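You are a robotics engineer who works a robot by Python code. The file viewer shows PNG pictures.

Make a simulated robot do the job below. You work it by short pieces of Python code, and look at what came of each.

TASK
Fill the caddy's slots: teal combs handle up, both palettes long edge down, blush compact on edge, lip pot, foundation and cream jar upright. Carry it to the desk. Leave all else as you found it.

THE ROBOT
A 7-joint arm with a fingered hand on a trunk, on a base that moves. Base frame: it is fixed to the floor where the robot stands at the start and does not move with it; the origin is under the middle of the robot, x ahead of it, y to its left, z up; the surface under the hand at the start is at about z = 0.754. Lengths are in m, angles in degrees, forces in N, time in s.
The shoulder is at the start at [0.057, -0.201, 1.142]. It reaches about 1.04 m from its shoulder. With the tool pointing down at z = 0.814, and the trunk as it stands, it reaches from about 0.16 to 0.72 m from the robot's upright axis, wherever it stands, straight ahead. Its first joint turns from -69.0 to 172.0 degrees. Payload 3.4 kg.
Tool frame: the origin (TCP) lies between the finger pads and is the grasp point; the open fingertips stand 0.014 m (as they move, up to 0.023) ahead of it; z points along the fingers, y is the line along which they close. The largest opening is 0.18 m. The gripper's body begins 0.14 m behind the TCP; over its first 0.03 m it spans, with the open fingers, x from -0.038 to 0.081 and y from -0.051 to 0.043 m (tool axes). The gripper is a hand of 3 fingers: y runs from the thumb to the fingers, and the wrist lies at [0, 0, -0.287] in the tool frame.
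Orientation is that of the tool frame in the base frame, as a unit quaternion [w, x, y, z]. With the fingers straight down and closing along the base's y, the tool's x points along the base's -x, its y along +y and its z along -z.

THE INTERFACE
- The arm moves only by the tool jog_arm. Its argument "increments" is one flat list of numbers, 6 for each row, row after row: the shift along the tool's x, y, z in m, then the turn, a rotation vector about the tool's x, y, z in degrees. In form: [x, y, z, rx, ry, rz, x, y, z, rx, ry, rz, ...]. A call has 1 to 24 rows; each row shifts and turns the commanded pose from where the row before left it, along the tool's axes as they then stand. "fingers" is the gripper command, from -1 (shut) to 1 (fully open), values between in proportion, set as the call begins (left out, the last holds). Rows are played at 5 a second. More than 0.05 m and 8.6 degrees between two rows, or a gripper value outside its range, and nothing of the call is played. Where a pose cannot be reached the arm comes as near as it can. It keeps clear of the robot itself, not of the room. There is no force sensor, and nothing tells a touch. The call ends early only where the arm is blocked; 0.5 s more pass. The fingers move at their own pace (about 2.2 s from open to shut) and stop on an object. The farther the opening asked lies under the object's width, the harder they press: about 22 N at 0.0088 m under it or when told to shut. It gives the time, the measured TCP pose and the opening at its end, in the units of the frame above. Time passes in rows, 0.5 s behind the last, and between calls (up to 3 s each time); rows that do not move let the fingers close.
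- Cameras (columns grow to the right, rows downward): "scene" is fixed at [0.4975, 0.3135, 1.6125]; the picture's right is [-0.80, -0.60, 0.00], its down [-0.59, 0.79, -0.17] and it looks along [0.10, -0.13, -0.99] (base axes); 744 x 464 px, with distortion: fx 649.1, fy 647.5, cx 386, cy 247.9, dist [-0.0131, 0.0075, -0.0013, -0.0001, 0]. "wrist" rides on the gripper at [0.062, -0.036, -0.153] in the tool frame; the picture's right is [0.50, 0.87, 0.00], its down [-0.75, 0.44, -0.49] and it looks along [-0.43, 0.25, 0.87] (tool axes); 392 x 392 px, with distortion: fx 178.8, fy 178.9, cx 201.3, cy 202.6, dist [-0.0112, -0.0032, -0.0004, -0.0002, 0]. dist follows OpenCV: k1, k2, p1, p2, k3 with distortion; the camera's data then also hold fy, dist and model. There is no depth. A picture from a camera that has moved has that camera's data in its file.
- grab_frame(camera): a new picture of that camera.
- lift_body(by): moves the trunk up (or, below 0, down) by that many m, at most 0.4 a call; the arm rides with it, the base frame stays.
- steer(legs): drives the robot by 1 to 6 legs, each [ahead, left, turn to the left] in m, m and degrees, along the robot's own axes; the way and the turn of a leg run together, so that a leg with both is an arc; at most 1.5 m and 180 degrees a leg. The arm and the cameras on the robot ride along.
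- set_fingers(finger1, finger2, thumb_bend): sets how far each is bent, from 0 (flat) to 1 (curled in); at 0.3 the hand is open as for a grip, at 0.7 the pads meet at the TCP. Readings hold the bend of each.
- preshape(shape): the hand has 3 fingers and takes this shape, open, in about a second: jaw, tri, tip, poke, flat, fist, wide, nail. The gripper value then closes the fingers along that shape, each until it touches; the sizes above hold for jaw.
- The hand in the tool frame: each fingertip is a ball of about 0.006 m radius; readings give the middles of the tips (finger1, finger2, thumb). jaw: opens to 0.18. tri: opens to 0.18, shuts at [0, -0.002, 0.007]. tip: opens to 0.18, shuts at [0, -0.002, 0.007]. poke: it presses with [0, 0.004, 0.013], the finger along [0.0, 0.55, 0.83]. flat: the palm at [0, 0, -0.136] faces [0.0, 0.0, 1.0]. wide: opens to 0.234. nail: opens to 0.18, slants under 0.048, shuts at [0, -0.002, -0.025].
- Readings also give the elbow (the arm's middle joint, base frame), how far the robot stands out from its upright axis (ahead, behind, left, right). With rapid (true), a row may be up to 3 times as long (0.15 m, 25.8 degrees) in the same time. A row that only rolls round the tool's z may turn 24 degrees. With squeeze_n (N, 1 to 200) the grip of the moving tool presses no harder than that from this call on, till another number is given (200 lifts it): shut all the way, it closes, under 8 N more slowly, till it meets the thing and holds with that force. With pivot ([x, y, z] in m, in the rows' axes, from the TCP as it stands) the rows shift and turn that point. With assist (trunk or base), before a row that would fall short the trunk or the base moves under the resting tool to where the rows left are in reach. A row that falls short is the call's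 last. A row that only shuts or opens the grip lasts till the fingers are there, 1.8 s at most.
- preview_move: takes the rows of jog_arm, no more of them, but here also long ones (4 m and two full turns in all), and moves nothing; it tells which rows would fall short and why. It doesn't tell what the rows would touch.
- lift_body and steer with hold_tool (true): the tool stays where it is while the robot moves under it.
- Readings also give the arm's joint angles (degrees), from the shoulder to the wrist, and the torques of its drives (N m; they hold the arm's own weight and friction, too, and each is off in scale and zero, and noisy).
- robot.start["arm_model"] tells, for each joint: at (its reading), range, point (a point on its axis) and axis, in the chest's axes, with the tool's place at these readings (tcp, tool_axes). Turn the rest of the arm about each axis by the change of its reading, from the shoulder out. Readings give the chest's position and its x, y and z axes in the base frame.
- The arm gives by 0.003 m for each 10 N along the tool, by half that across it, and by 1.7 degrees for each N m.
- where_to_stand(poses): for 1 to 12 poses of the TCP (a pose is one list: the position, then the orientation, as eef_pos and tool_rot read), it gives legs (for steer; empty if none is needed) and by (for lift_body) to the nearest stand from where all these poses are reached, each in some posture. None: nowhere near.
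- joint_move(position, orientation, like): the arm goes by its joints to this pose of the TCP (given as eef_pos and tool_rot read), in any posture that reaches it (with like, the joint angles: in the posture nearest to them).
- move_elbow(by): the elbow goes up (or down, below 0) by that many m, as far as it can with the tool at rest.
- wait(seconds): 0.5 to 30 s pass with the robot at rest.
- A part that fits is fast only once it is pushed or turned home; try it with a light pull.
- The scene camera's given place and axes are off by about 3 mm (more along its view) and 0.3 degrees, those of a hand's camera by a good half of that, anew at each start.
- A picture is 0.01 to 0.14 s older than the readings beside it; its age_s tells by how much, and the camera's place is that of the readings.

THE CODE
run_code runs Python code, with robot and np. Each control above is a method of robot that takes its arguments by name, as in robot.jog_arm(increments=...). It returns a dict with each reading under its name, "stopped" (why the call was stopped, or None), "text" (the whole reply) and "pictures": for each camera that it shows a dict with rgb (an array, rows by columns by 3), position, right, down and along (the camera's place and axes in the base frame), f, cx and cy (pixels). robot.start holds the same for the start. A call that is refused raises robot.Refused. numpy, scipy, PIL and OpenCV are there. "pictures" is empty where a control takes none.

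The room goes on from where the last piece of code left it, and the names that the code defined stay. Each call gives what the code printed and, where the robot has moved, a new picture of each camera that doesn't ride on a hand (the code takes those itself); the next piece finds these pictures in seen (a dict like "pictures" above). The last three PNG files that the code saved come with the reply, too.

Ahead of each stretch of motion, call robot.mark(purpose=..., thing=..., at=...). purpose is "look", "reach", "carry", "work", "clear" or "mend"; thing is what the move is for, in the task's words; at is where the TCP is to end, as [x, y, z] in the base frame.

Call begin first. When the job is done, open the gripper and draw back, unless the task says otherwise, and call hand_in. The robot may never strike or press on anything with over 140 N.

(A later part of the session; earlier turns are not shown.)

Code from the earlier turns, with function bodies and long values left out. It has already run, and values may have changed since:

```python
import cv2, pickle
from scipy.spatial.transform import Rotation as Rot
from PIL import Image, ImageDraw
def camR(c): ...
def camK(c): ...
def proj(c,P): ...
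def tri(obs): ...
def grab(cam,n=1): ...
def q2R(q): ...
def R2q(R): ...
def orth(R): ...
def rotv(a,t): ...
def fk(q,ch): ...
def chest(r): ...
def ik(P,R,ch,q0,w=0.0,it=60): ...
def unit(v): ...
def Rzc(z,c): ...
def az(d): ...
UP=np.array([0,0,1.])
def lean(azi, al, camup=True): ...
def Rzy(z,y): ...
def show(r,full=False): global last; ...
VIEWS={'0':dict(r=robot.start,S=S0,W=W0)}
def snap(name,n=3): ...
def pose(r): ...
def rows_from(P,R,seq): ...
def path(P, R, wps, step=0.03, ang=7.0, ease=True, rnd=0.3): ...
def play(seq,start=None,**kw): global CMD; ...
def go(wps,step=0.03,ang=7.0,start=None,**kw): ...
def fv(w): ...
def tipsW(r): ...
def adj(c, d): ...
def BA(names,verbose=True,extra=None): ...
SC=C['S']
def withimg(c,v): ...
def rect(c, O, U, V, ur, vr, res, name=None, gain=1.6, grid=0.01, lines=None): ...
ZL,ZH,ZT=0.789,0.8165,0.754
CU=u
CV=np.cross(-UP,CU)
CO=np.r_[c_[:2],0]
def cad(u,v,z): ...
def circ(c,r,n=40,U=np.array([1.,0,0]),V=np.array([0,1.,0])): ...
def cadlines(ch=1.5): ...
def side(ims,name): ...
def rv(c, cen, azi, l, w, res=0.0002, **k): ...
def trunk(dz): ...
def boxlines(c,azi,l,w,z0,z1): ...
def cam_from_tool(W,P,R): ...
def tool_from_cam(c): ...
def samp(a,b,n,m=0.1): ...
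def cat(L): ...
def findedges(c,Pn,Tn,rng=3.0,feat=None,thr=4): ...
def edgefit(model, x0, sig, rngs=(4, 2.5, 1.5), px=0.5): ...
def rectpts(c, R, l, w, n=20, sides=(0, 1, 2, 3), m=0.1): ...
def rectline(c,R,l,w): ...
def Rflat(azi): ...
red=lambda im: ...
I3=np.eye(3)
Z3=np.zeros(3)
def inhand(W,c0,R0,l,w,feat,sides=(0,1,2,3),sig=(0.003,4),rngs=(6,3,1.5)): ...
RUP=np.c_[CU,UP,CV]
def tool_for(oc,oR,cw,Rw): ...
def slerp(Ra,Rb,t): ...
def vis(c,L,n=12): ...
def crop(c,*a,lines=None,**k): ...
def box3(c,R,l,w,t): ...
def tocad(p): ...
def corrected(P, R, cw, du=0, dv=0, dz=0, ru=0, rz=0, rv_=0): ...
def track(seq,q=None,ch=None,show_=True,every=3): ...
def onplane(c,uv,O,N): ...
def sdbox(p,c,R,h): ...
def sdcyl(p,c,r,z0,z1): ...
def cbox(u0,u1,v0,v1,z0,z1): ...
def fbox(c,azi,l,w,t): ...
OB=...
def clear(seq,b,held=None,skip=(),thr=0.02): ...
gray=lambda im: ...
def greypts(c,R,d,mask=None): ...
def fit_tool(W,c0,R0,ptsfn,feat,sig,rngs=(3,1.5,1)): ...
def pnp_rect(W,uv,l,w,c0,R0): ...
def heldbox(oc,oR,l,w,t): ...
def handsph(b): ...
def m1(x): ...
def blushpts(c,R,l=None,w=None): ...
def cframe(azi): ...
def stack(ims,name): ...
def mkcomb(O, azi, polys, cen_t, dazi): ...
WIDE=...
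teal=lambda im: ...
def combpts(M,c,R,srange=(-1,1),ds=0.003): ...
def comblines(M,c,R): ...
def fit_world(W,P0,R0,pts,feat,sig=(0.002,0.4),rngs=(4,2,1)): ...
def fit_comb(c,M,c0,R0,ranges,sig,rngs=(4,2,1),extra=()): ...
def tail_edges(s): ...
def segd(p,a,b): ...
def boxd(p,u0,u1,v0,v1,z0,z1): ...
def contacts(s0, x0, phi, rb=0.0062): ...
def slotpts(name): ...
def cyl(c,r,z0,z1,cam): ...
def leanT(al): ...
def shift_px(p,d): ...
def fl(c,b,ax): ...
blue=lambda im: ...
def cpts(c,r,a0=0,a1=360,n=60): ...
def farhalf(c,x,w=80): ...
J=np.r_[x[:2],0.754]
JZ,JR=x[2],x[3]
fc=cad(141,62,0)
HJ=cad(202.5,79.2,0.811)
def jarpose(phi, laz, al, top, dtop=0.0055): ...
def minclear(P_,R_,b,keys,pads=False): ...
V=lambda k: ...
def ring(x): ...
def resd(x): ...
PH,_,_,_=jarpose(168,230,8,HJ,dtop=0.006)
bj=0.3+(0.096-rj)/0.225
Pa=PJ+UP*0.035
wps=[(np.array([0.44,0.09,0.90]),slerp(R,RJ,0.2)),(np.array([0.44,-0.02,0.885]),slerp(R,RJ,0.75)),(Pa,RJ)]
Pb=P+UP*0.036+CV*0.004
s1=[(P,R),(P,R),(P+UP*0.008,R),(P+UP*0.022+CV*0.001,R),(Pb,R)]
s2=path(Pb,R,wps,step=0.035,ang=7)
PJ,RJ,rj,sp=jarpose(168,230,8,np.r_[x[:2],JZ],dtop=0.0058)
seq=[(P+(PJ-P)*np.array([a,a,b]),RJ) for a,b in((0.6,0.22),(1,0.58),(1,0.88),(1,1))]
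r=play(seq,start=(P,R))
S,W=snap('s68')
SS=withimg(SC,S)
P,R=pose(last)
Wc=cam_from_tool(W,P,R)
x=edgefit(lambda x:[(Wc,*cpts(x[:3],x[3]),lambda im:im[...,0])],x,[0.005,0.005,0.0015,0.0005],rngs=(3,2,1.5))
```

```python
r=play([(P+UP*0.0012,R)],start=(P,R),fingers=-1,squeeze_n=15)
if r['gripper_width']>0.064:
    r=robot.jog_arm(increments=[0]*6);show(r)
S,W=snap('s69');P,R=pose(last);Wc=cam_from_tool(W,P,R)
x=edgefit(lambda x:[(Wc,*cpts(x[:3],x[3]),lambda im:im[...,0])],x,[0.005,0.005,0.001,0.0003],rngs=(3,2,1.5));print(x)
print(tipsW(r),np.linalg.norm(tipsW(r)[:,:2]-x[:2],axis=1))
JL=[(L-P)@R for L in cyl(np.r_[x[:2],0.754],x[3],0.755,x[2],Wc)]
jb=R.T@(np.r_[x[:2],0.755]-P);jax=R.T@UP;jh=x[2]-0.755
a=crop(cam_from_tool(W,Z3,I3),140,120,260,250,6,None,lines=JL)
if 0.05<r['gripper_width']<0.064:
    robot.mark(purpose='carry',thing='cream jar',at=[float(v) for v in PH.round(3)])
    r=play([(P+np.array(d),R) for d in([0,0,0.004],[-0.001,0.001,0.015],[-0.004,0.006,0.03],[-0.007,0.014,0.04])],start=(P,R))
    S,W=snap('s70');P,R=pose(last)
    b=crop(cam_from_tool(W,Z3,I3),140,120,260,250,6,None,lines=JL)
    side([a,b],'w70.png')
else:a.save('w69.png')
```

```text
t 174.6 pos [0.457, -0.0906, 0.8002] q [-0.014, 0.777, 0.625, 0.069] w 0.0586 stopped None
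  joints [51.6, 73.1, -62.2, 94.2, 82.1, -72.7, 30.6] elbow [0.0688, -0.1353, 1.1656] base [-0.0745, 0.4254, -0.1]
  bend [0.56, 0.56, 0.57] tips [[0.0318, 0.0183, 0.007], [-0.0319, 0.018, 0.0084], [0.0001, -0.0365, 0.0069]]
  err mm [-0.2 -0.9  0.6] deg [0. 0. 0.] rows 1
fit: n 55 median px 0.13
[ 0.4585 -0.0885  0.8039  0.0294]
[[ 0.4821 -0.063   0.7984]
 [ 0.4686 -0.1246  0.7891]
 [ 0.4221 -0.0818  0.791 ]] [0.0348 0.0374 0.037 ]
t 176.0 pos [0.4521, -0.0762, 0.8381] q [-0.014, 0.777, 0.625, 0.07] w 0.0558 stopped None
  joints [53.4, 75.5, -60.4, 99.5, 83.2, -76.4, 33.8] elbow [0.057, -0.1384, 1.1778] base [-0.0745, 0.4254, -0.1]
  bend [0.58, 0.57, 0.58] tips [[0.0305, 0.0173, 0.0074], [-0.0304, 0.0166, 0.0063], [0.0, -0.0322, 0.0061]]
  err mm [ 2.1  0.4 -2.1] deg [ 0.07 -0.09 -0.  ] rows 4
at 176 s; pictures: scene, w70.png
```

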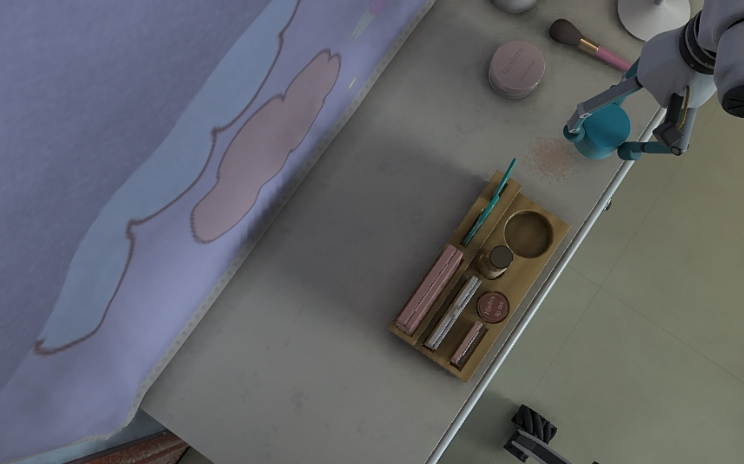

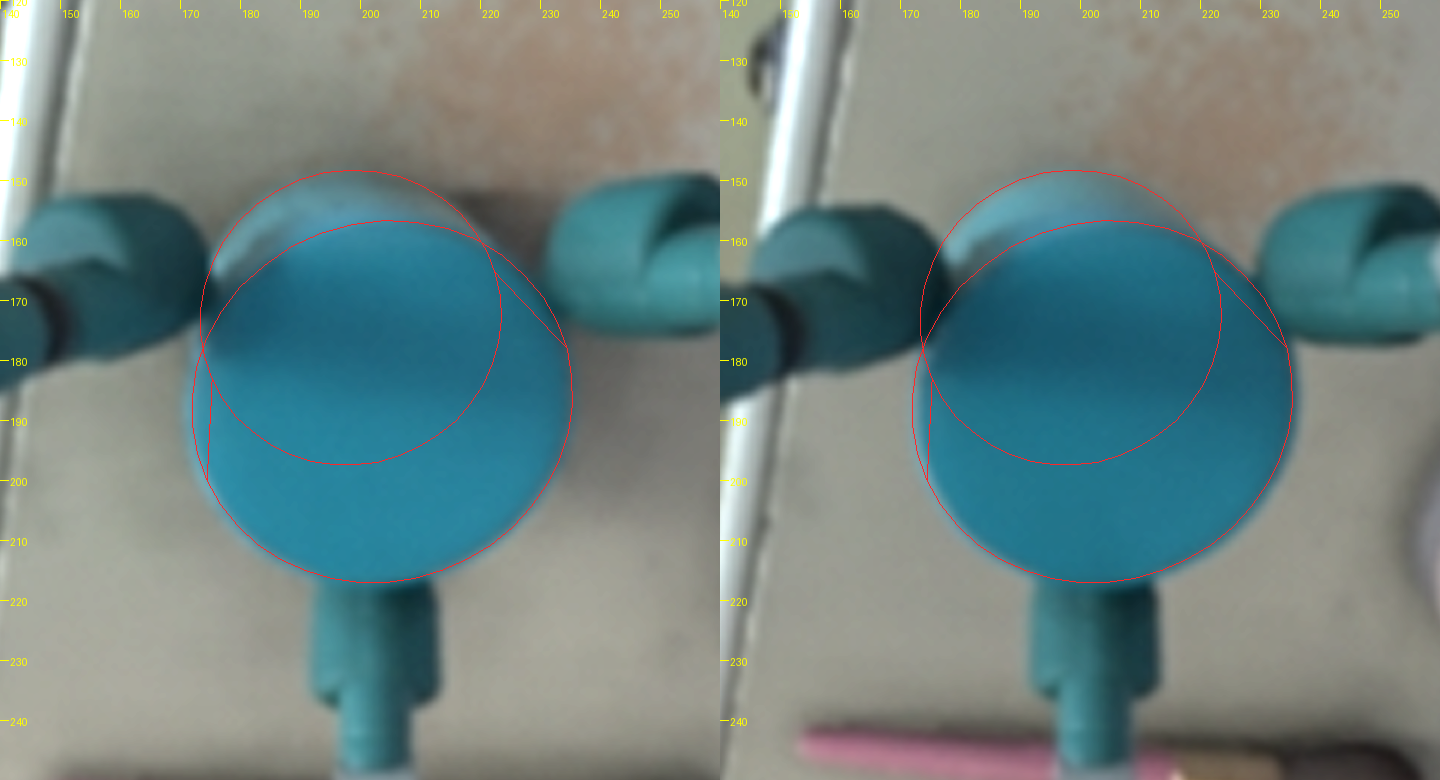

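```python
Wc=cam_from_tool(W,P,R)
top0=P+R@(jb+jax*jh)
x=edgefit(lambda x:[(Wc,*cpts(x[:3],x[3],170,400),lambda im:im[...,0])],np.r_[top0,0.0294],[0.005,0.005,0.0008,0.0002],rngs=(3,2,1.5));print(x,top0)
jb=R.T@(x[:3]-UP*jh-P)
cw=cad(202.5,79.2+1.5,ZL+0.009);Ph=cw-RJ@jb;print(Ph)
held=np.array([jb+0.0294*(RJ.T@az(a))+jax*h for a in range(0,360,30) for h in(0,0.025,0.049)])
OB.pop('jar',None)
wps=[(np.array([0.434,0.0,0.858]),RJ),(Ph+np.array([-0.009,-0.02,0.012]),RJ),(Ph,RJ)]
seq=path(P,R,wps,step=0.028,ang=7);print(len(seq))
for i,s in enumerate(seq):clear([s],last['bend'],held,thr=0.016)
print(robot.preview_move(increments=rows_from(P,R,seq+[(Ph-UP*0.035,RJ)])[:144])['text'])
```

```text
fit: n 57 median px 0.11
[ 0.4546 -0.0744  0.8417  0.0294] [ 0.4536 -0.0741  0.8418]
[0.4442 0.0825 0.8433]
8
clear: {}
clear: {}
clear: {}
clear: {}
clear: {}
clear: {}
clear: {'low': (np.float64(15.0), 0, 'held'), 'wide': (np.float64(12.3), 0, 'mid0'), 'fouin': (np.float64(14.8), 0, 'pad0')}
clear: {'hi': (np.float64(13.8), 0, 'held'), 'low': (np.float64(9.0), 0, 'held'), 'wide': (np.float64(7.5), 0, 'mid0'), 'fouin': (np.float64(8.7), 0, 'pad0')}
every row is in reach
fingertips at the last pose, as now bent (base frame): [[0.466, 0.109, 0.806], [0.454, 0.051, 0.799], [0.412, 0.09, 0.801]]
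at 176 s; pictures: scene
```

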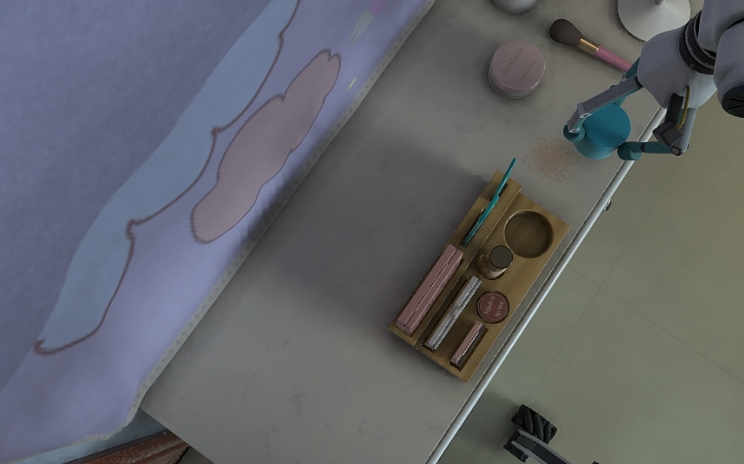

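```python
r=play(seq,start=(P,R))
S,W=snap('s71');SS=withimg(SC,S);P,R=pose(last);Wc=cam_from_tool(W,P,R)
b=P+R@jb;print(tocad(b),R@jax)
JLw=lambda c:cyl(np.r_[b[:2],0],0.0294,b[2],b[2]+jh,c)
side([crop(Wc,140,100,280,250,6,None,lines=JLw(Wc)+cadlines()),crop(SS,470,170,590,290,7,None,lines=JLw(SS)+cadlines())],'f71.png')
a=rect(Wc,CO+ZL*UP,CU,CV,(0.11,0.26),(0.02,0.13),0.00018,None,lines=cadlines())
c=rect(SS,CO+ZL*UP,CU,CV,(0.11,0.26),(0.02,0.13),0.00018,None,lines=cadlines())
side([a,c],'r71.png')
```

```text
t 178.2 pos [0.4425, 0.0835, 0.8428] q [-0.015, 0.775, 0.629, 0.065] w 0.0563 stopped None
  joints [54.2, 68.0, -62.7, 116.5, 74.8, -81.1, 57.0] elbow [0.0969, -0.1234, 1.1504] base [-0.0745, 0.4254, -0.1]
  bend [0.57, 0.58, 0.58] tips [[0.031, 0.016, 0.0073], [-0.0293, 0.0168, 0.0068], [0.0, -0.0322, 0.0061]]
  err mm [-1.7  1.  -0.5] deg [-0.11  0.43  0.14] rows 8
[201.5253  82.7196   0.7975] [0.0071 0.004  1.    ]
at 178 s; pictures: scene, f71.png, r71.png
```

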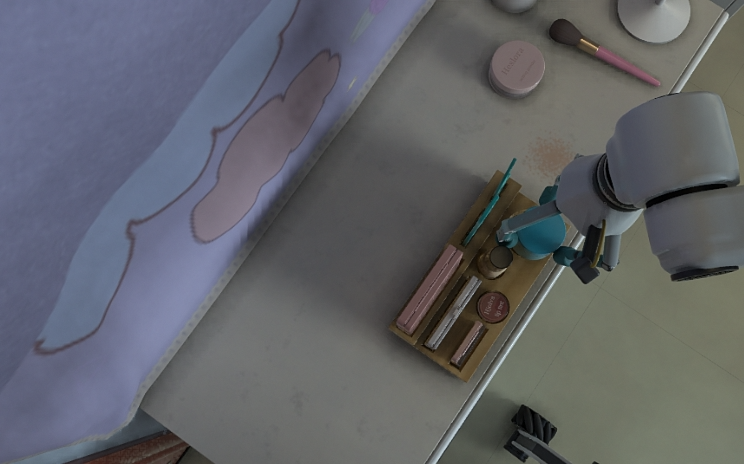

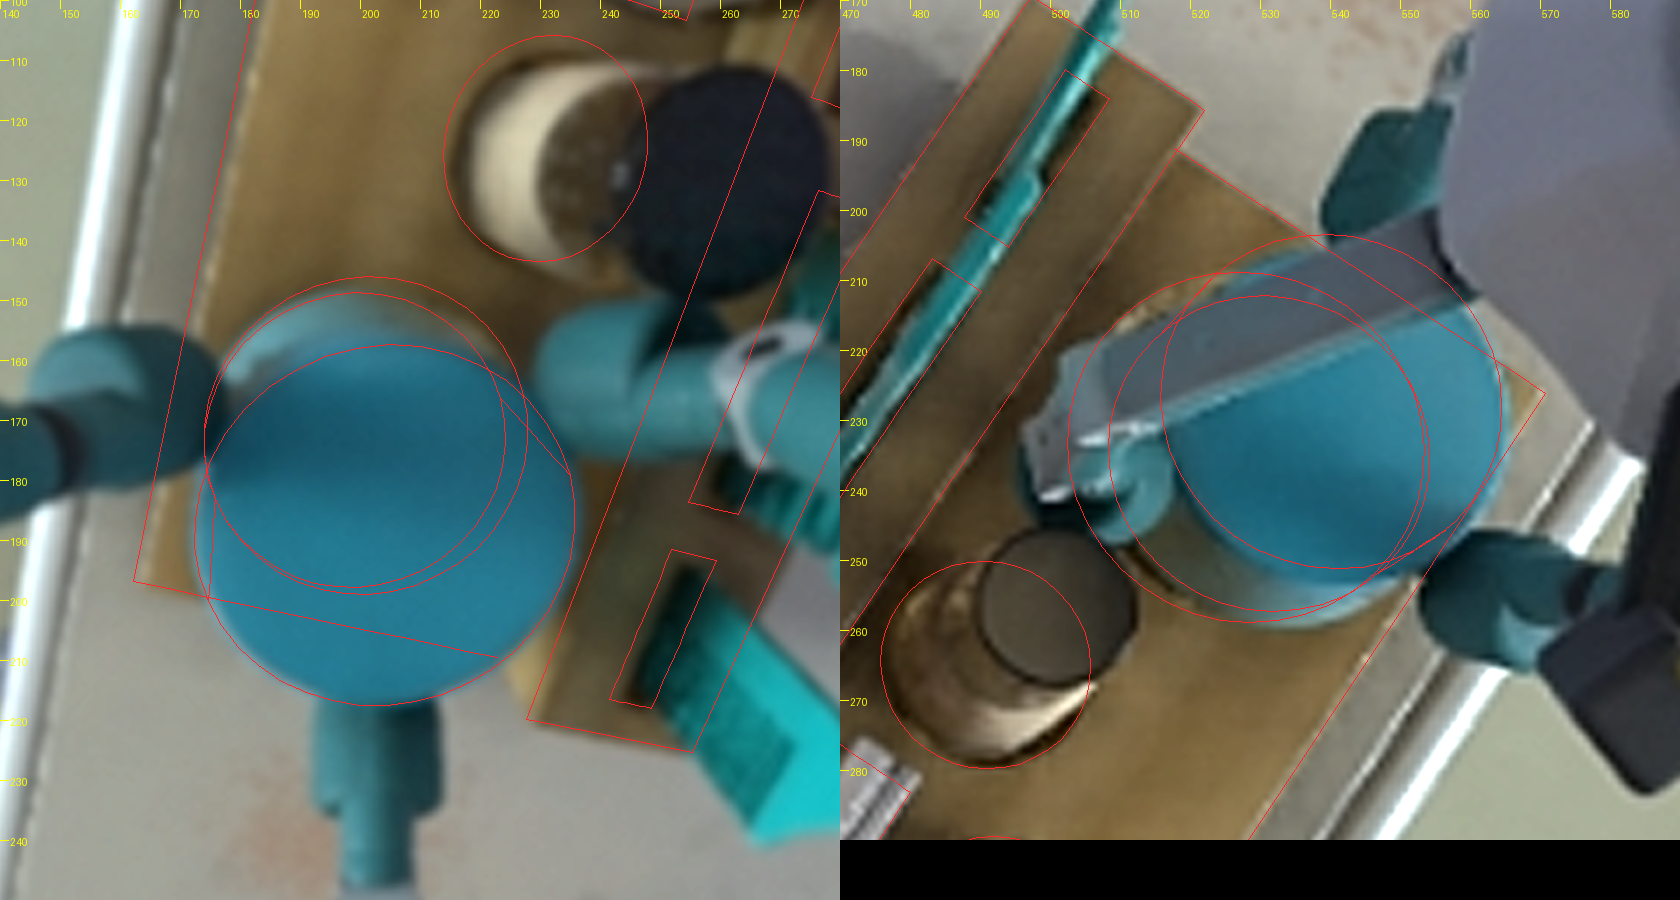

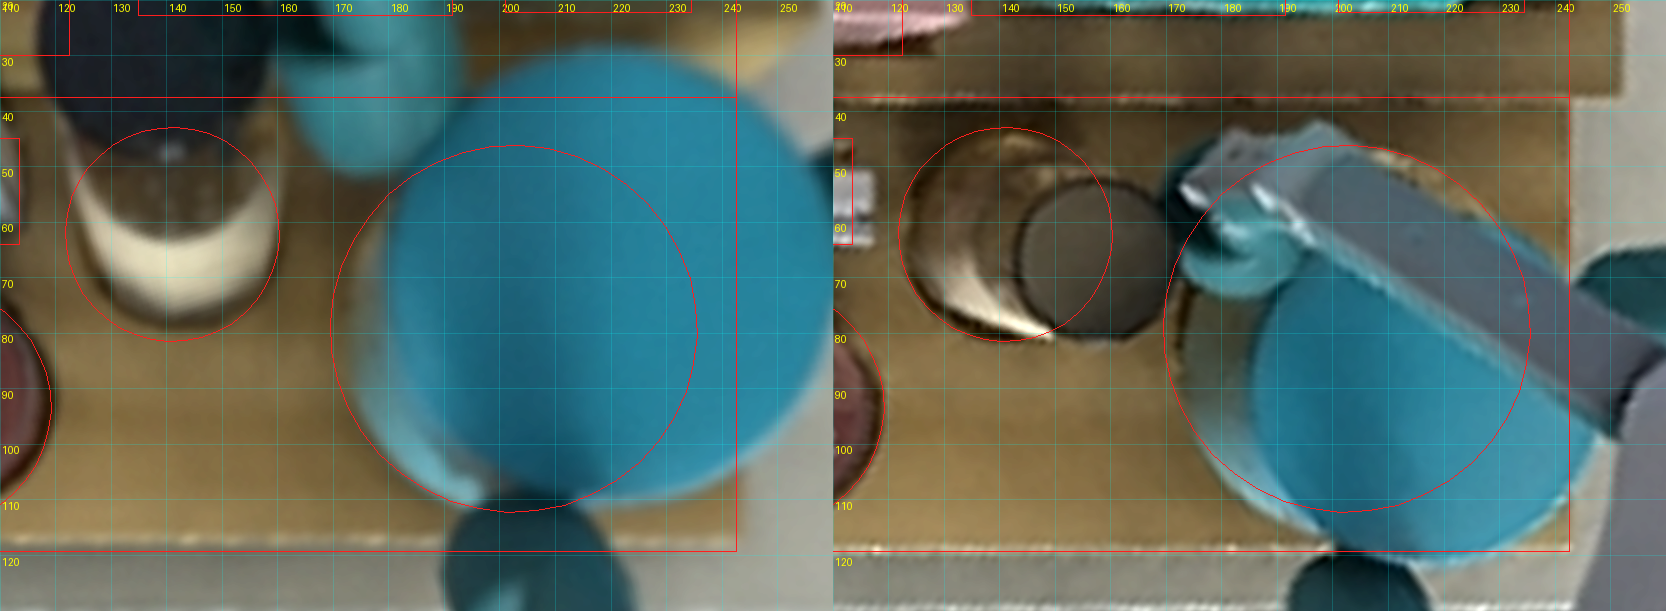

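```python
cw=P+R@jb
seq=[corrected(P,R,cw,du=2.3*t,dv=-4.8*t,dz=dz,ru=0.4*t,rv_=-0.2*t) for t,dz in((0.75,-2),(1,-7))]
r=play(seq,start=(P,R))
S,W=snap('s72');SS=withimg(SC,S);P,R=pose(last);Wc=cam_from_tool(W,P,R)
b=P+R@jb;print(tocad(b),R@jax)
a=rect(Wc,CO+ZL*UP,CU,CV,(0.13,0.26),(0.02,0.13),0.00016,None,lines=cadlines()+JLw(Wc)[:1],gain=1.9)
c=rect(SS,CO+ZL*UP,CU,CV,(0.13,0.26),(0.02,0.13),0.00016,None,lines=cadlines(),gain=1.9)
side([a,c],'r72.png')
side([crop(Wc,140,100,280,250,6,None),crop(SS,470,170,590,290,7,None)],'f72.png')
```

```text
t 179.1 pos [0.4468, 0.0818, 0.8375] q [-0.01, 0.774, 0.629, 0.069] w 0.0557 stopped None
  joints [53.6, 67.7, -62.8, 115.4, 73.9, -79.9, 56.3] elbow [0.0958, -0.1222, 1.1473] base [-0.0745, 0.4254, -0.1]
  bend [0.58, 0.58, 0.58] tips [[0.0299, 0.0166, 0.0066], [-0.0293, 0.0168, 0.0068], [0.0003, -0.0319, 0.0068]]
  err mm [-0.3  0.6  1.7] deg [-0.37 -0.33  0.03] rows 2
[203.5116  77.9136   0.7922] [-0.0056  0.0067  1.    ]
at 179 s; pictures: scene, r72.png, f72.png
```

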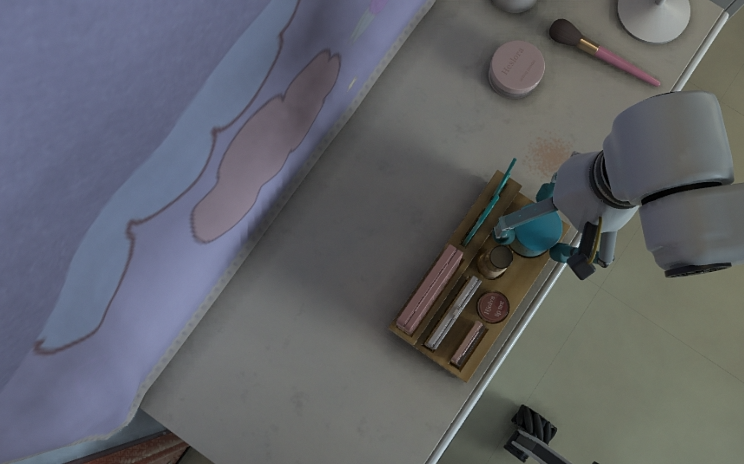

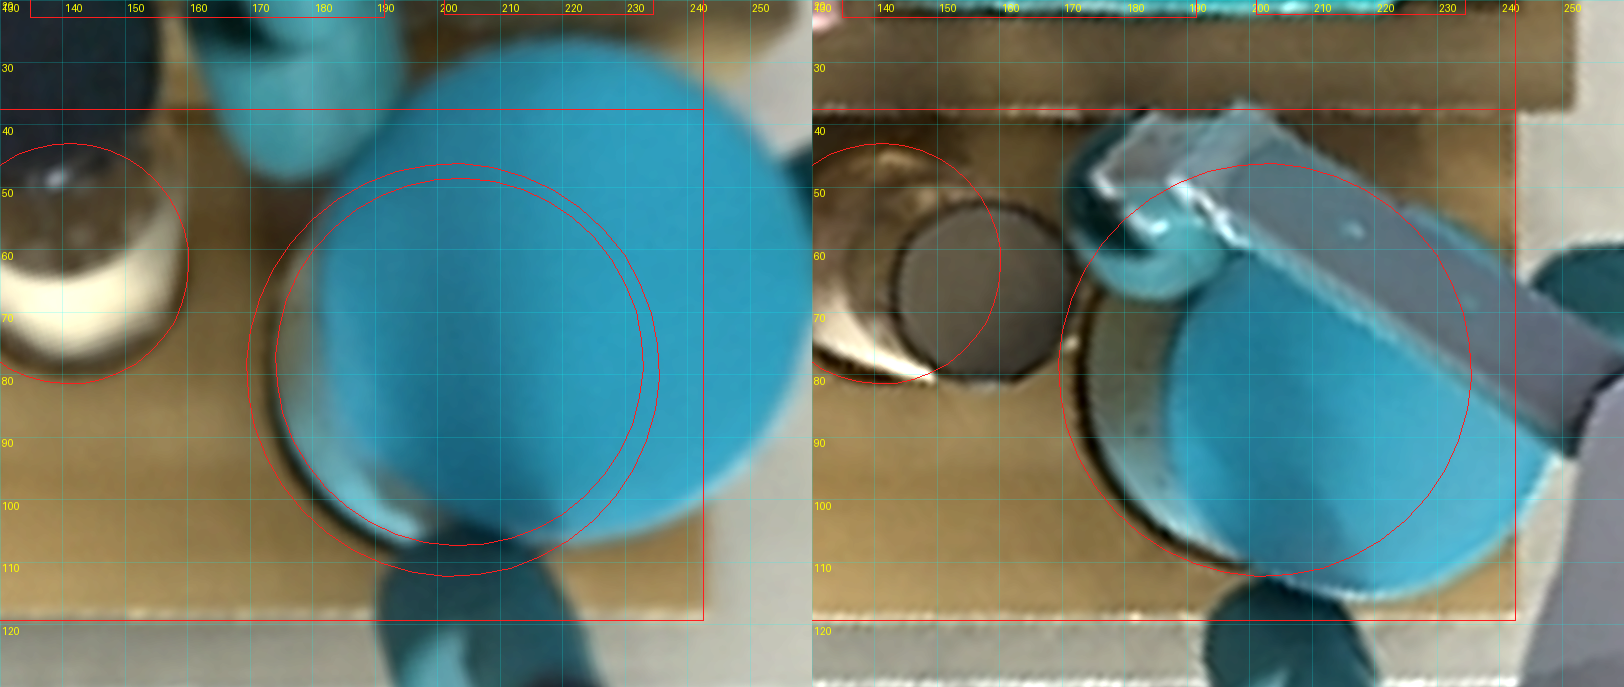

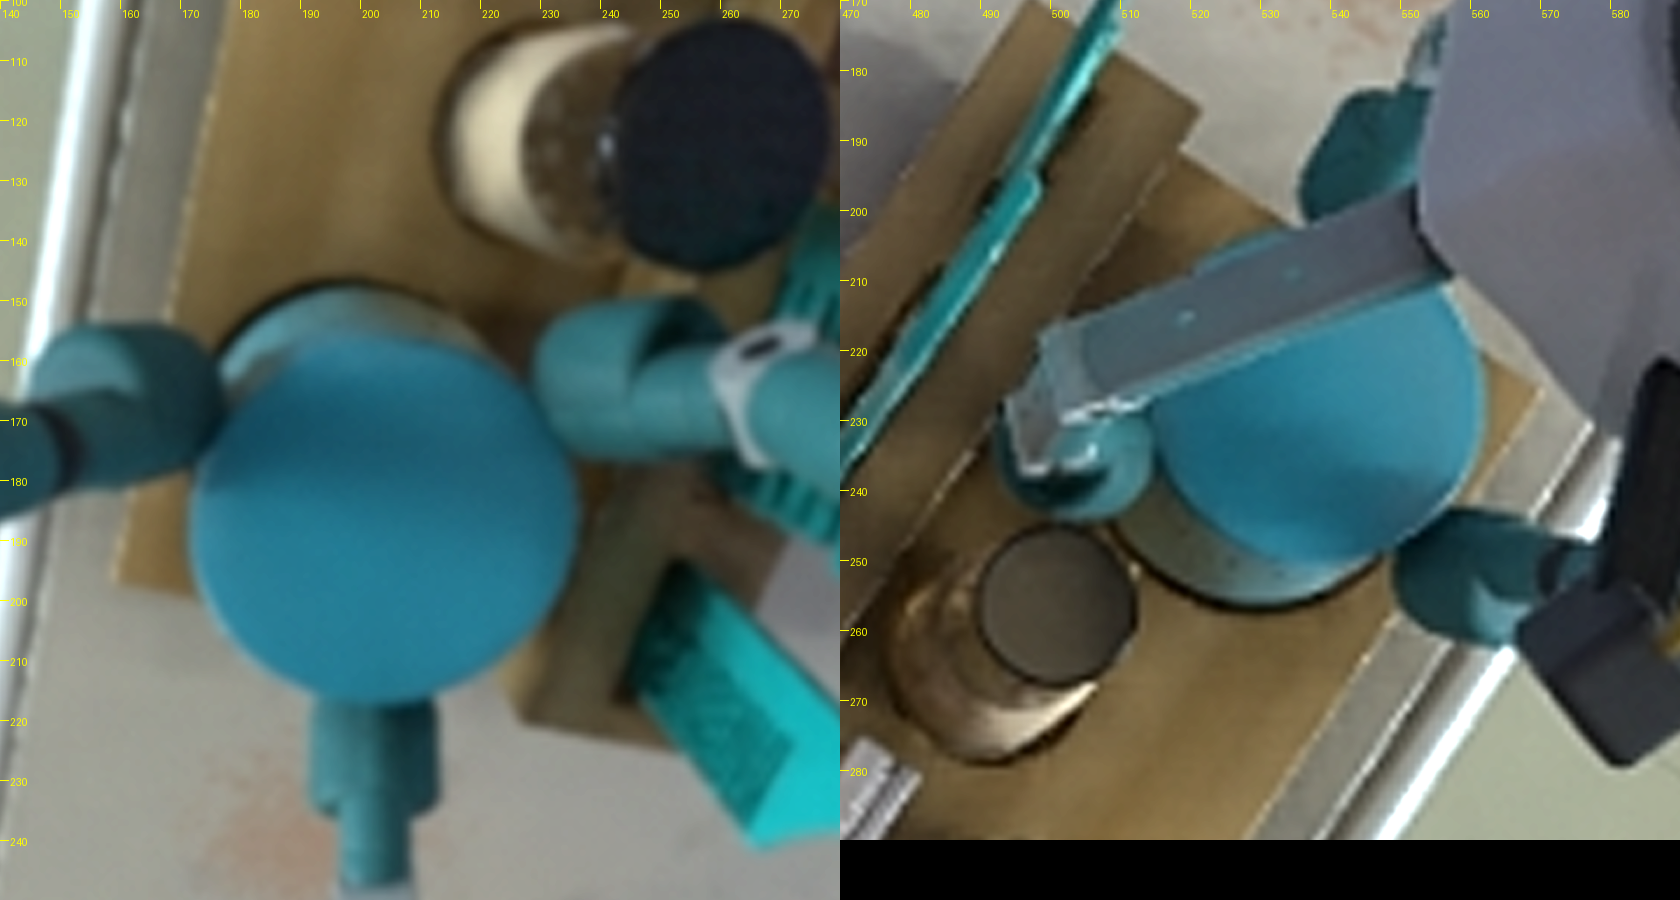

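```python
ims=[]
for k in('s46','s45'):
    c=V(k);hc=cad(202.5,79.2,ZL);uv=proj(c,hc)[0].astype(int)
    ims.append(crop(c,uv[0]-32,uv[1]-30,uv[0]+32,uv[1]+30,8,None,grid=None,gain=2.0,lines=[circ(hc,0.033)]+[circ(cad(202.5,79.2,z),0.0315) for z in(0.762,0.772)]))
c=withimg(SC,VIEWS['s67']['S']);uv=proj(c,hc)[0].astype(int)
ims.append(crop(c,uv[0]-32,uv[1]-30,uv[0]+32,uv[1]+30,8,None,grid=None,gain=2.4,lines=[circ(hc,0.033)]+[circ(cad(202.5,79.2,z),0.0315) for z in(0.762,0.772)]))
side(ims,'hole.png')
```

```text
at 179 s; pictures: hole.png
```

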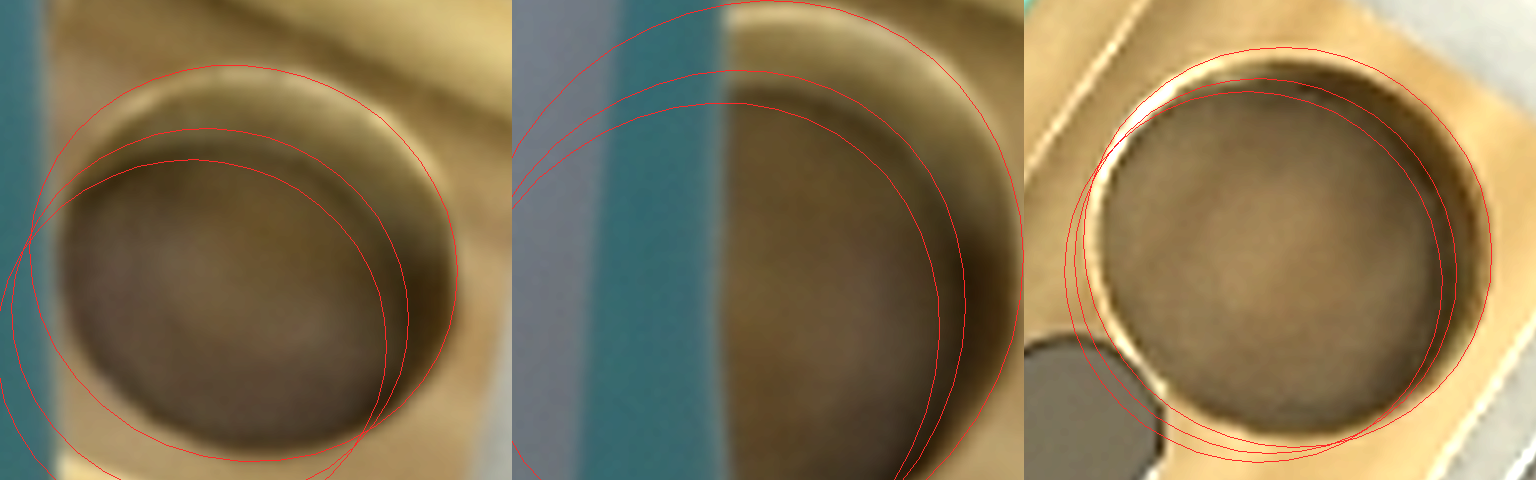

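```python
tq0=np.array(last['joint torques'])
seq=[(P-UP*d/1000,R) for d in (3,8,15,21,24)]
r=play(seq,start=(P,R));print(np.array(r['joint torques'])-tq0)
S,W=snap('s73');SS=withimg(SC,S);P,R=pose(last);Wc=cam_from_tool(W,P,R)
b=P+R@jb;print(tocad(b),R@jax)
side([crop(Wc,140,100,280,250,6,None,lines=JLw(Wc)[1:2]),crop(SS,470,170,590,290,7,None,lines=cadlines())],'f73.png')
clear([(P+UP*d,R) for d in(0,0.01,0.02,0.03)],[0.55]*3,thr=0.015)
```

```text
t 180.5 pos [0.4466, 0.0808, 0.813] q [-0.01, 0.774, 0.629, 0.07] w 0.0562 stopped None
  joints [51.5, 67.1, -63.7, 114.2, 71.9, -77.6, 55.9] elbow [0.0963, -0.1201, 1.1383] base [-0.0745, 0.4254, -0.1]
  bend [0.58, 0.58, 0.57] tips [[0.0299, 0.0166, 0.0066], [-0.0304, 0.016, 0.0072], [0.0003, -0.0319, 0.0068]]
  err mm [-0.2 -1.  -0.5] deg [ 0.07 -0.09 -0.  ] rows 5
[-0.56  1.51 -0.62  0.61  0.08 -0.05  0.08]
[204.4496  78.0756   0.7677] [-0.0071  0.0054  1.    ]
clear: {'hi': (np.float64(-1.7), 0, 'pad0'), 'low': (np.float64(4.8), 0, 'pad2'), 'wide': (np.float64(4.5), 3, 'mid0'), 'fouin': (np.float64(6.0), 0, 'pad0')}
at 181 s; pictures: scene, f73.png
```

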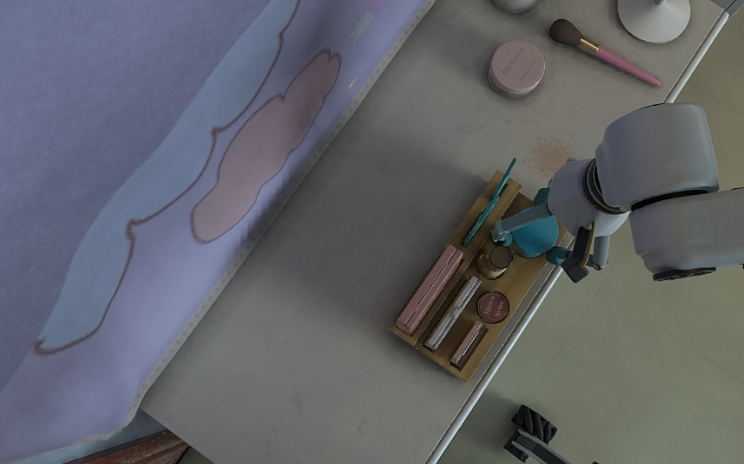

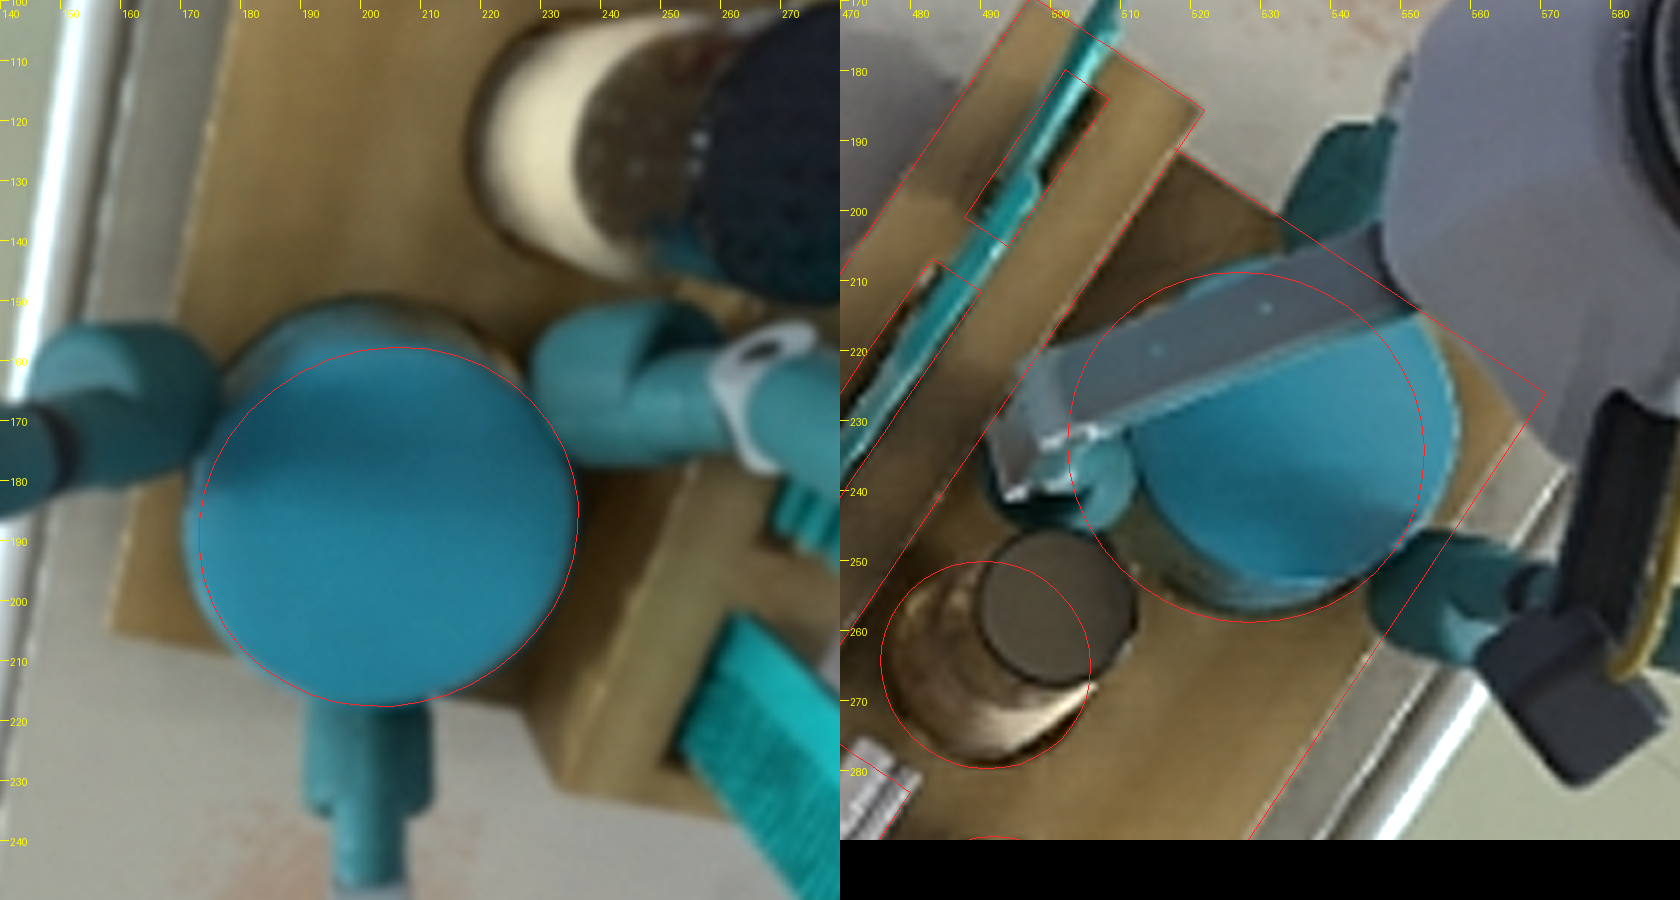

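```python
def floormap(cams,z,xr,yr,res,name,gain=1.5,maskhand=True):
    H=int((xr[1]-xr[0])/res);Wd=int((yr[1]-yr[0])/res)
    XX,YY=np.meshgrid(xr[1]-np.arange(H)*res,yr[1]-np.arange(Wd)*res,indexing='ij')
    Pw=np.stack([XX.ravel(),YY.ravel(),np.full(XX.size,z)],1);acc=[]
    for c in cams:
        Q=(Pw-np.array(c['position']))@camR(c).T;ok=(Q[:,2]>0.05)&(np.hypot(Q[:,0],Q[:,1])<1.7*Q[:,2])
        uv=np.full((len(Pw),2),-9.,np.float32);uv[ok]=proj(c,Pw[ok]);h,w=c['rgb'].shape[:2]
        ok&=(uv[:,0]>2)&(uv[:,0]<w-3)&(uv[:,1]>2)&(uv[:,1]<h-3)
        if w==392 and maskhand: ok&=~((uv[:,1]>355)|((uv[:,1]>150)&(((uv[:,0]>30)&(uv[:,0]<125))|((uv[:,0]>275)&(uv[:,0]<375)))))
        o=cv2.remap(c['rgb'],uv[:,0].reshape(H,Wd),uv[:,1].reshape(H,Wd),cv2.INTER_LINEAR).astype(np.float32)
        o[~ok.reshape(H,Wd)]=np.nan;acc.append(o)
    import warnings
    with warnings.catch_warnings():
        warnings.simplefilter('ignore');o=np.nan_to_num(np.nanmedian(acc,0))
    I=Image.fromarray(np.clip(o*gain,0,255).astype(np.uint8));d=ImageDraw.Draw(I,'RGBA')
    for x in np.arange(np.ceil(xr[0]*2)/2,xr[1],0.5):
        r_=(xr[1]-x)/res;d.line([(0,r_),(Wd,r_)],fill=(255,255,0,60));d.text((2,r_),'%.1f'%x,fill=(255,255,0))
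    for y in np.arange(np.ceil(yr[0]*2)/2,yr[1],0.5):
        r_=(yr[1]-y)/res;d.line([(r_,0),(r_,H)],fill=(255,255,0,60));d.text((r_+2,2),'%.1f'%y,fill=(255,255,0))
    if name:I.save(name)
    return I
ks=[k for k in VIEWS if 'W' in VIEWS[k]]
print([(k,np.round(VIEWS[k]['W']['along'],1).tolist()) for k in ks])
floormap([VIEWS[k]['W'] for k in ks[::2]],0,(-2.5,1.0),(-2.5,2.5),0.005,'floor.png')
```

```text
[('0', [0.4, 0.2, -0.9]), ('1', [0.4, 0.2, -0.9]), ('2', [0.4, 0.2, -0.9]), ('3', [0.4, 0.2, -0.9]), ('4', [0.4, 0.2, -0.9]), ('5', [0.4, 0.2, -0.9]), ('6', [0.5, 0.0, -0.9]), ('7', [0.5, 0.0, -0.9]), ('8', [0.5, 0.0, -0.9]), ('9', [0.9, 0.0, 0.5]), ('10', [0.9, 0.0, 0.4]), ('11', [0.9, 0.0, 0.4]), ('12', [-0.1, -0.2, -1.0]), ('13', [-0.1, -0.2, -1.0]), ('14', [-0.1, -0.2, -1.0]), ('15', [1.0, 0.0, 0.2]), ('16', [1.0, 0.0, 0.2]), ('17', [1.0, 0.0, 0.2]), ('18', [-0.1, -0.1, -1.0]), ('19', [-0.1, -0.1, -1.0]), ('20', [-0.1, -0.1, -1.0]), ('21', [1.0, 0.0, 0.0]), ('22', [1.0, 0.0, 0.1]), ('23', [1.0, 0.0, 0.1]), ('24', [1.0, 0.0, 0.1]), ('25', [-0.3, 0.4, -0.9]), ('26', [-0.3, 0.4, -0.9]), ('27', [-0.3, 0.4, -0.9]), ('28', [-0.3, 0.4, -0.9]), ('29', [-0.3, 0.4, -0.9]), ('30', [0.2, -0.4, -0.9]), ('31', [0.2, -0.4, -0.9]), ('32', [0.2, -0.4, -0.9]), ('33', [0.2, -0.4, -0.9]), ('34', [0.3, -0.4, -0.9]), ('35', [0.3, -0.4, -0.9]), ('36', [0.3, -0.4, -0.9]), ('37', [0.3, -0.4, -0.9]), ('38', [0.3, -0.4, -0.9]), ('s39', [0.3, -0.4, -0.9]), ('s40', [0.3, -0.4, -0.9]), ('s41', [0.3, -0.4, -0.9]), ('s42', [0.3, -0.4, -0.9]), ('s43', [0.8, -0.2, -0.5]), ('s44', [0.8, -0.2, -0.5]), ('s45', [0.8, -0.2, -0.5]), ('s46', [0.8, -0.2, -0.5]), ('s47', [0.3, -0.4, -0.9]), ('s48', [0.3, -0.4, -0.9]), ('s49', [0.3, -0.4, -0.9]), ('s50', [0.2, -0.4, -0.9]), ('s51', [0.2, -0.4, -0.9]), ('s52',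 [0.2, -0.4, -0.9]), ('s53', [0.2, -0.4, -0.9]), ('s54', [0.2, -0.4, -0.9]), ('s55', [0.9, -0.1, -0.5]), ('s56', [0.9, -0.1, -0.5]), ('s57', [0.9, -0.1, -0.5]), ('s58', [0.9, -0.1, -0.5]), ('s59', [0.5, -0.4, -0.8]), ('s60', [0.5, -0.4, -0.8]), ('s61', [0.5, -0.4, -0.8]), ('s62', [0.5, -0.4, -0.8]), ('s63', [0.5, -0.4, -0.8]), ('s64', [0.5, -0.4, -0.8]), ('s65', [0.5, -0.4, -0.8]), ('s66', [0.5, -0.4, -0.8]), ('s67', [0.2, -0.4, -0.9]), ('s68', [0.2, -0.4, -0.9]), ('s69', [0.2, -0.4, -0.9]), ('s70', [0.2, -0.4, -0.9]), ('s71', [0.2, -0.4, -0.9]), ('s72', [0.2, -0.4, -0.9]), ('s73', [0.2, -0.4, -0.9])]
at 181 s; pictures: floor.png
```

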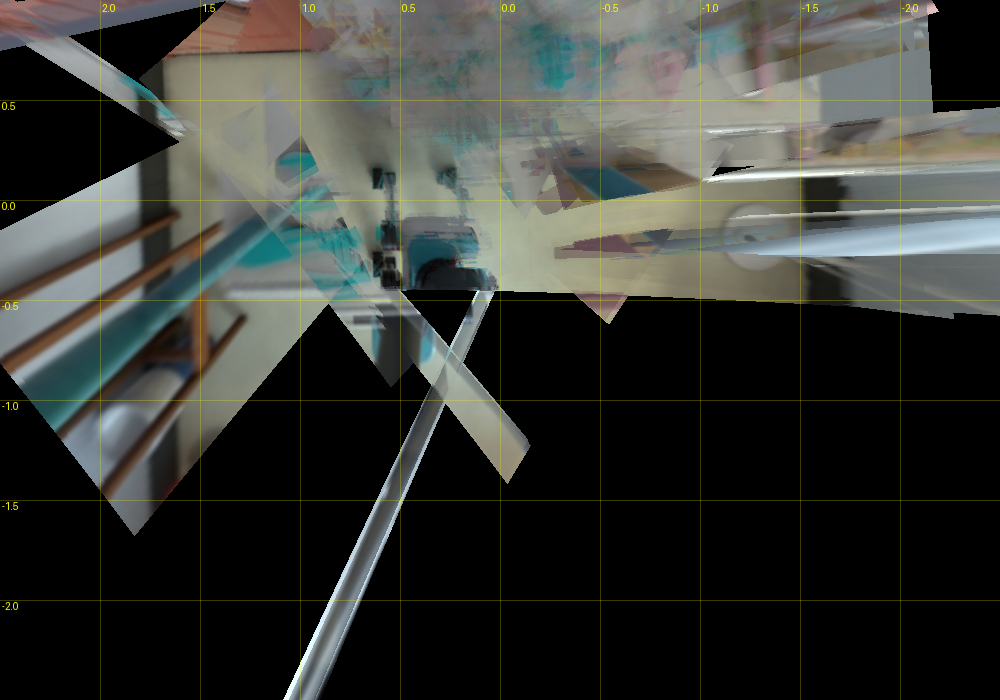

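```python
side([crop(V(k),0,0,392,392,2,None,grid=None,gain=1.6) for k in('25','s67')],'wide_a.png')
side([crop(V(k),0,0,392,392,2,None,grid=None,gain=1.6) for k in('12','s73')],'wide_b.png')
print(last['text'] if 'text' in last else '')
```

```text
t: 180.5
eef_pos: [0.4466, 0.0808, 0.813]
tool_rot: [-0.01, 0.774, 0.629, 0.07]
gripper_width: 0.0562
shape: jaw
bend: [0.58, 0.58, 0.57]
fingertips: [[0.0299, 0.0166, 0.0066], [-0.0304, 0.016, 0.0072], [0.0003, -0.0319, 0.0068]]
joint angles: [51.5, 67.1, -63.7, 114.2, 71.9, -77.6, 55.9]
joint torques: [16.94, 10.66, 12.25, 2.49, -0.78, 0.43, 0.05]
elbow: [0.0963, -0.1201, 1.1383]
joints allow a turn about the tool's z of: [120.0, -230.0]
trunk travel left (down, up): [-0.349, 0.194]
robot x, y, heading: [-0.0745, 0.4254, -0.1]
stands out: [0.574, 0.273, 0.268, 0.63]
chest position: [-0.0633, 0.4178, 1.243]
chest axes: [[0.9992, -0.0026, -0.0387], [0.0028, 1.0, 0.0055], [0.0387, -0.0056, 0.9992]]
at 181 s; pictures: wide_a.png, wide_b.png
```

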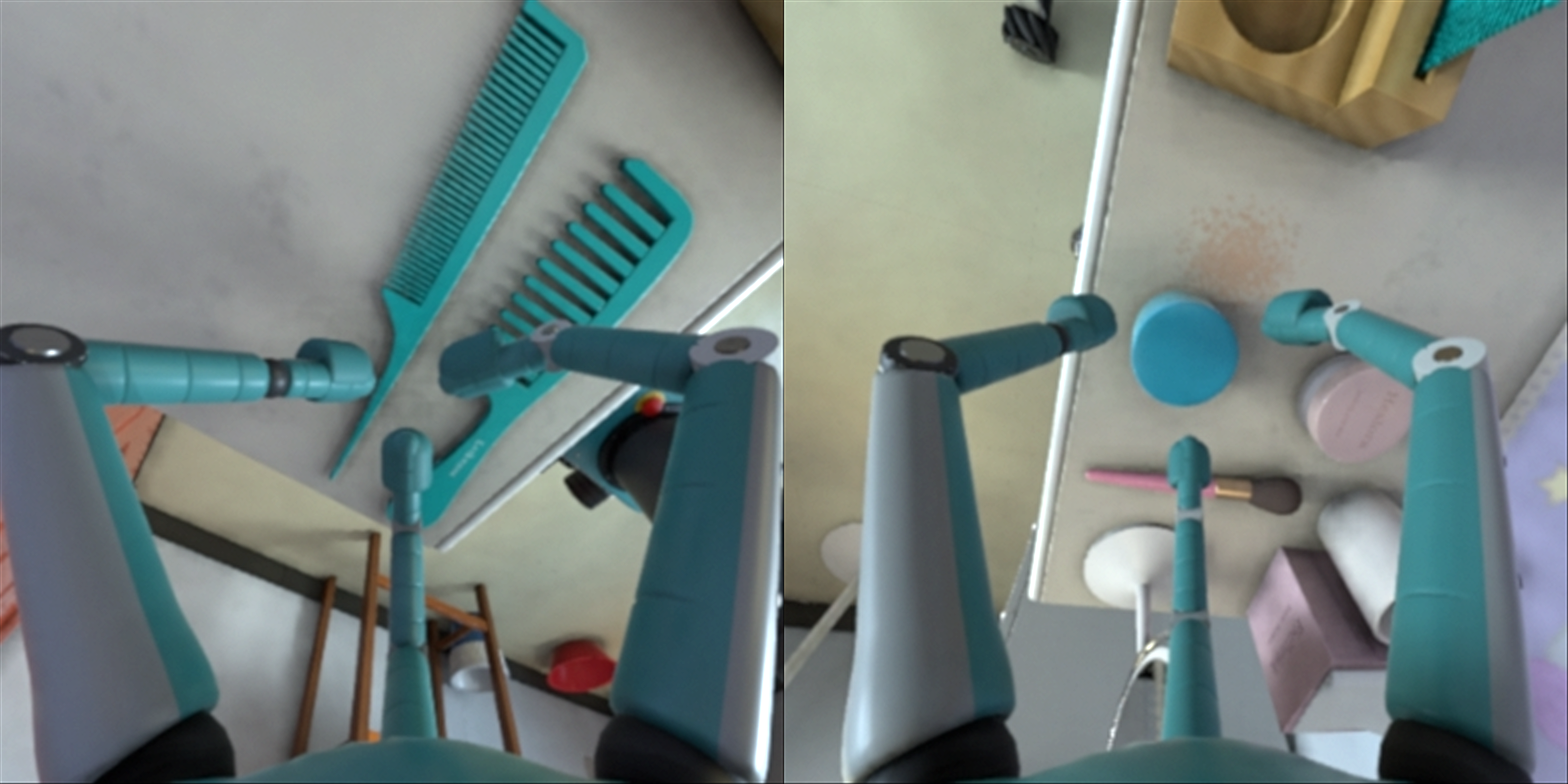

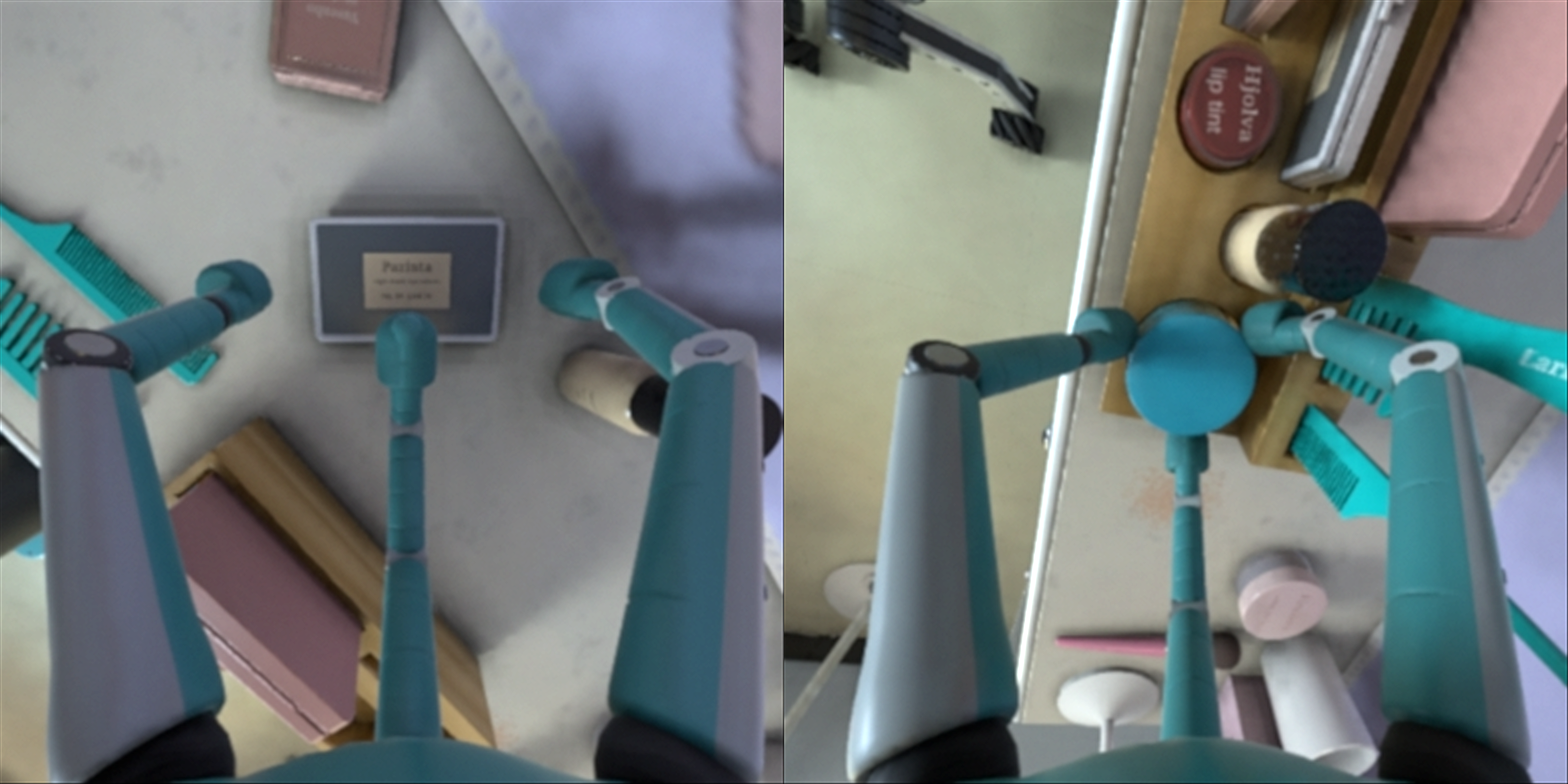

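```python
S67=withimg(SC,VIEWS['s67']['S'])
c8,R8=fit_comb(V('s58'),WIDE,cad(163.5,21,0.7625),Rot.from_rotvec(np.radians(1.0)*CU).as_matrix()@RUP,[(0.06,0.13),(0.13,0.215)],[0.001,0.003,0.003,2,0.5,0.5],rngs=(4,3,2,1))
print(tocad(c8),np.degrees(Rot.from_matrix(R8@RUP.T).as_rotvec())@np.c_[CU,UP,CV]);print([tocad(c8+R8@np.array(p)).round(3) for p in([-0.025,0.06,0],[-0.0196,0.11,0],[-0.0271,0.19,0],[0.0065,0.195,0],[-0.0096,0.212,0])])
a=rect(S67,CO+0.864*UP,CU,CV,(-0.01,0.26),(-0.01,0.07),0.00018,None,gain=1.8)
b=rect(S67,CO+0.96*UP,CU,CV,(-0.01,0.26),(-0.01,0.07),0.00018,None,gain=1.8)
stack([a,b],'tops.png')
side([crop(V('s58'),120,110,270,270,5,None,lines=comblines(WIDE,c8,R8)),crop(V('s66'),170,120,330,392,3,None,lines=comblines(WIDE,c8,R8))],'w58f.png')
```

```text
fit: n 105 median px 0.2
 comb shift mm [ 0.  -0.5  2.1] rot [ 0.34  3.1  -0.07]
[164.0351  20.9736   0.7646] [-2.0883 -0.0781 -0.4419]
[array([139.5  ,  18.75 ,   0.825]), array([145.287,  16.936,   0.875]), array([138.406,  14.011,   0.955]), array([172.043,  13.879,   0.959]), array([156.075,  13.235,   0.977])]
at 181 s; pictures: tops.png, w58f.png
```

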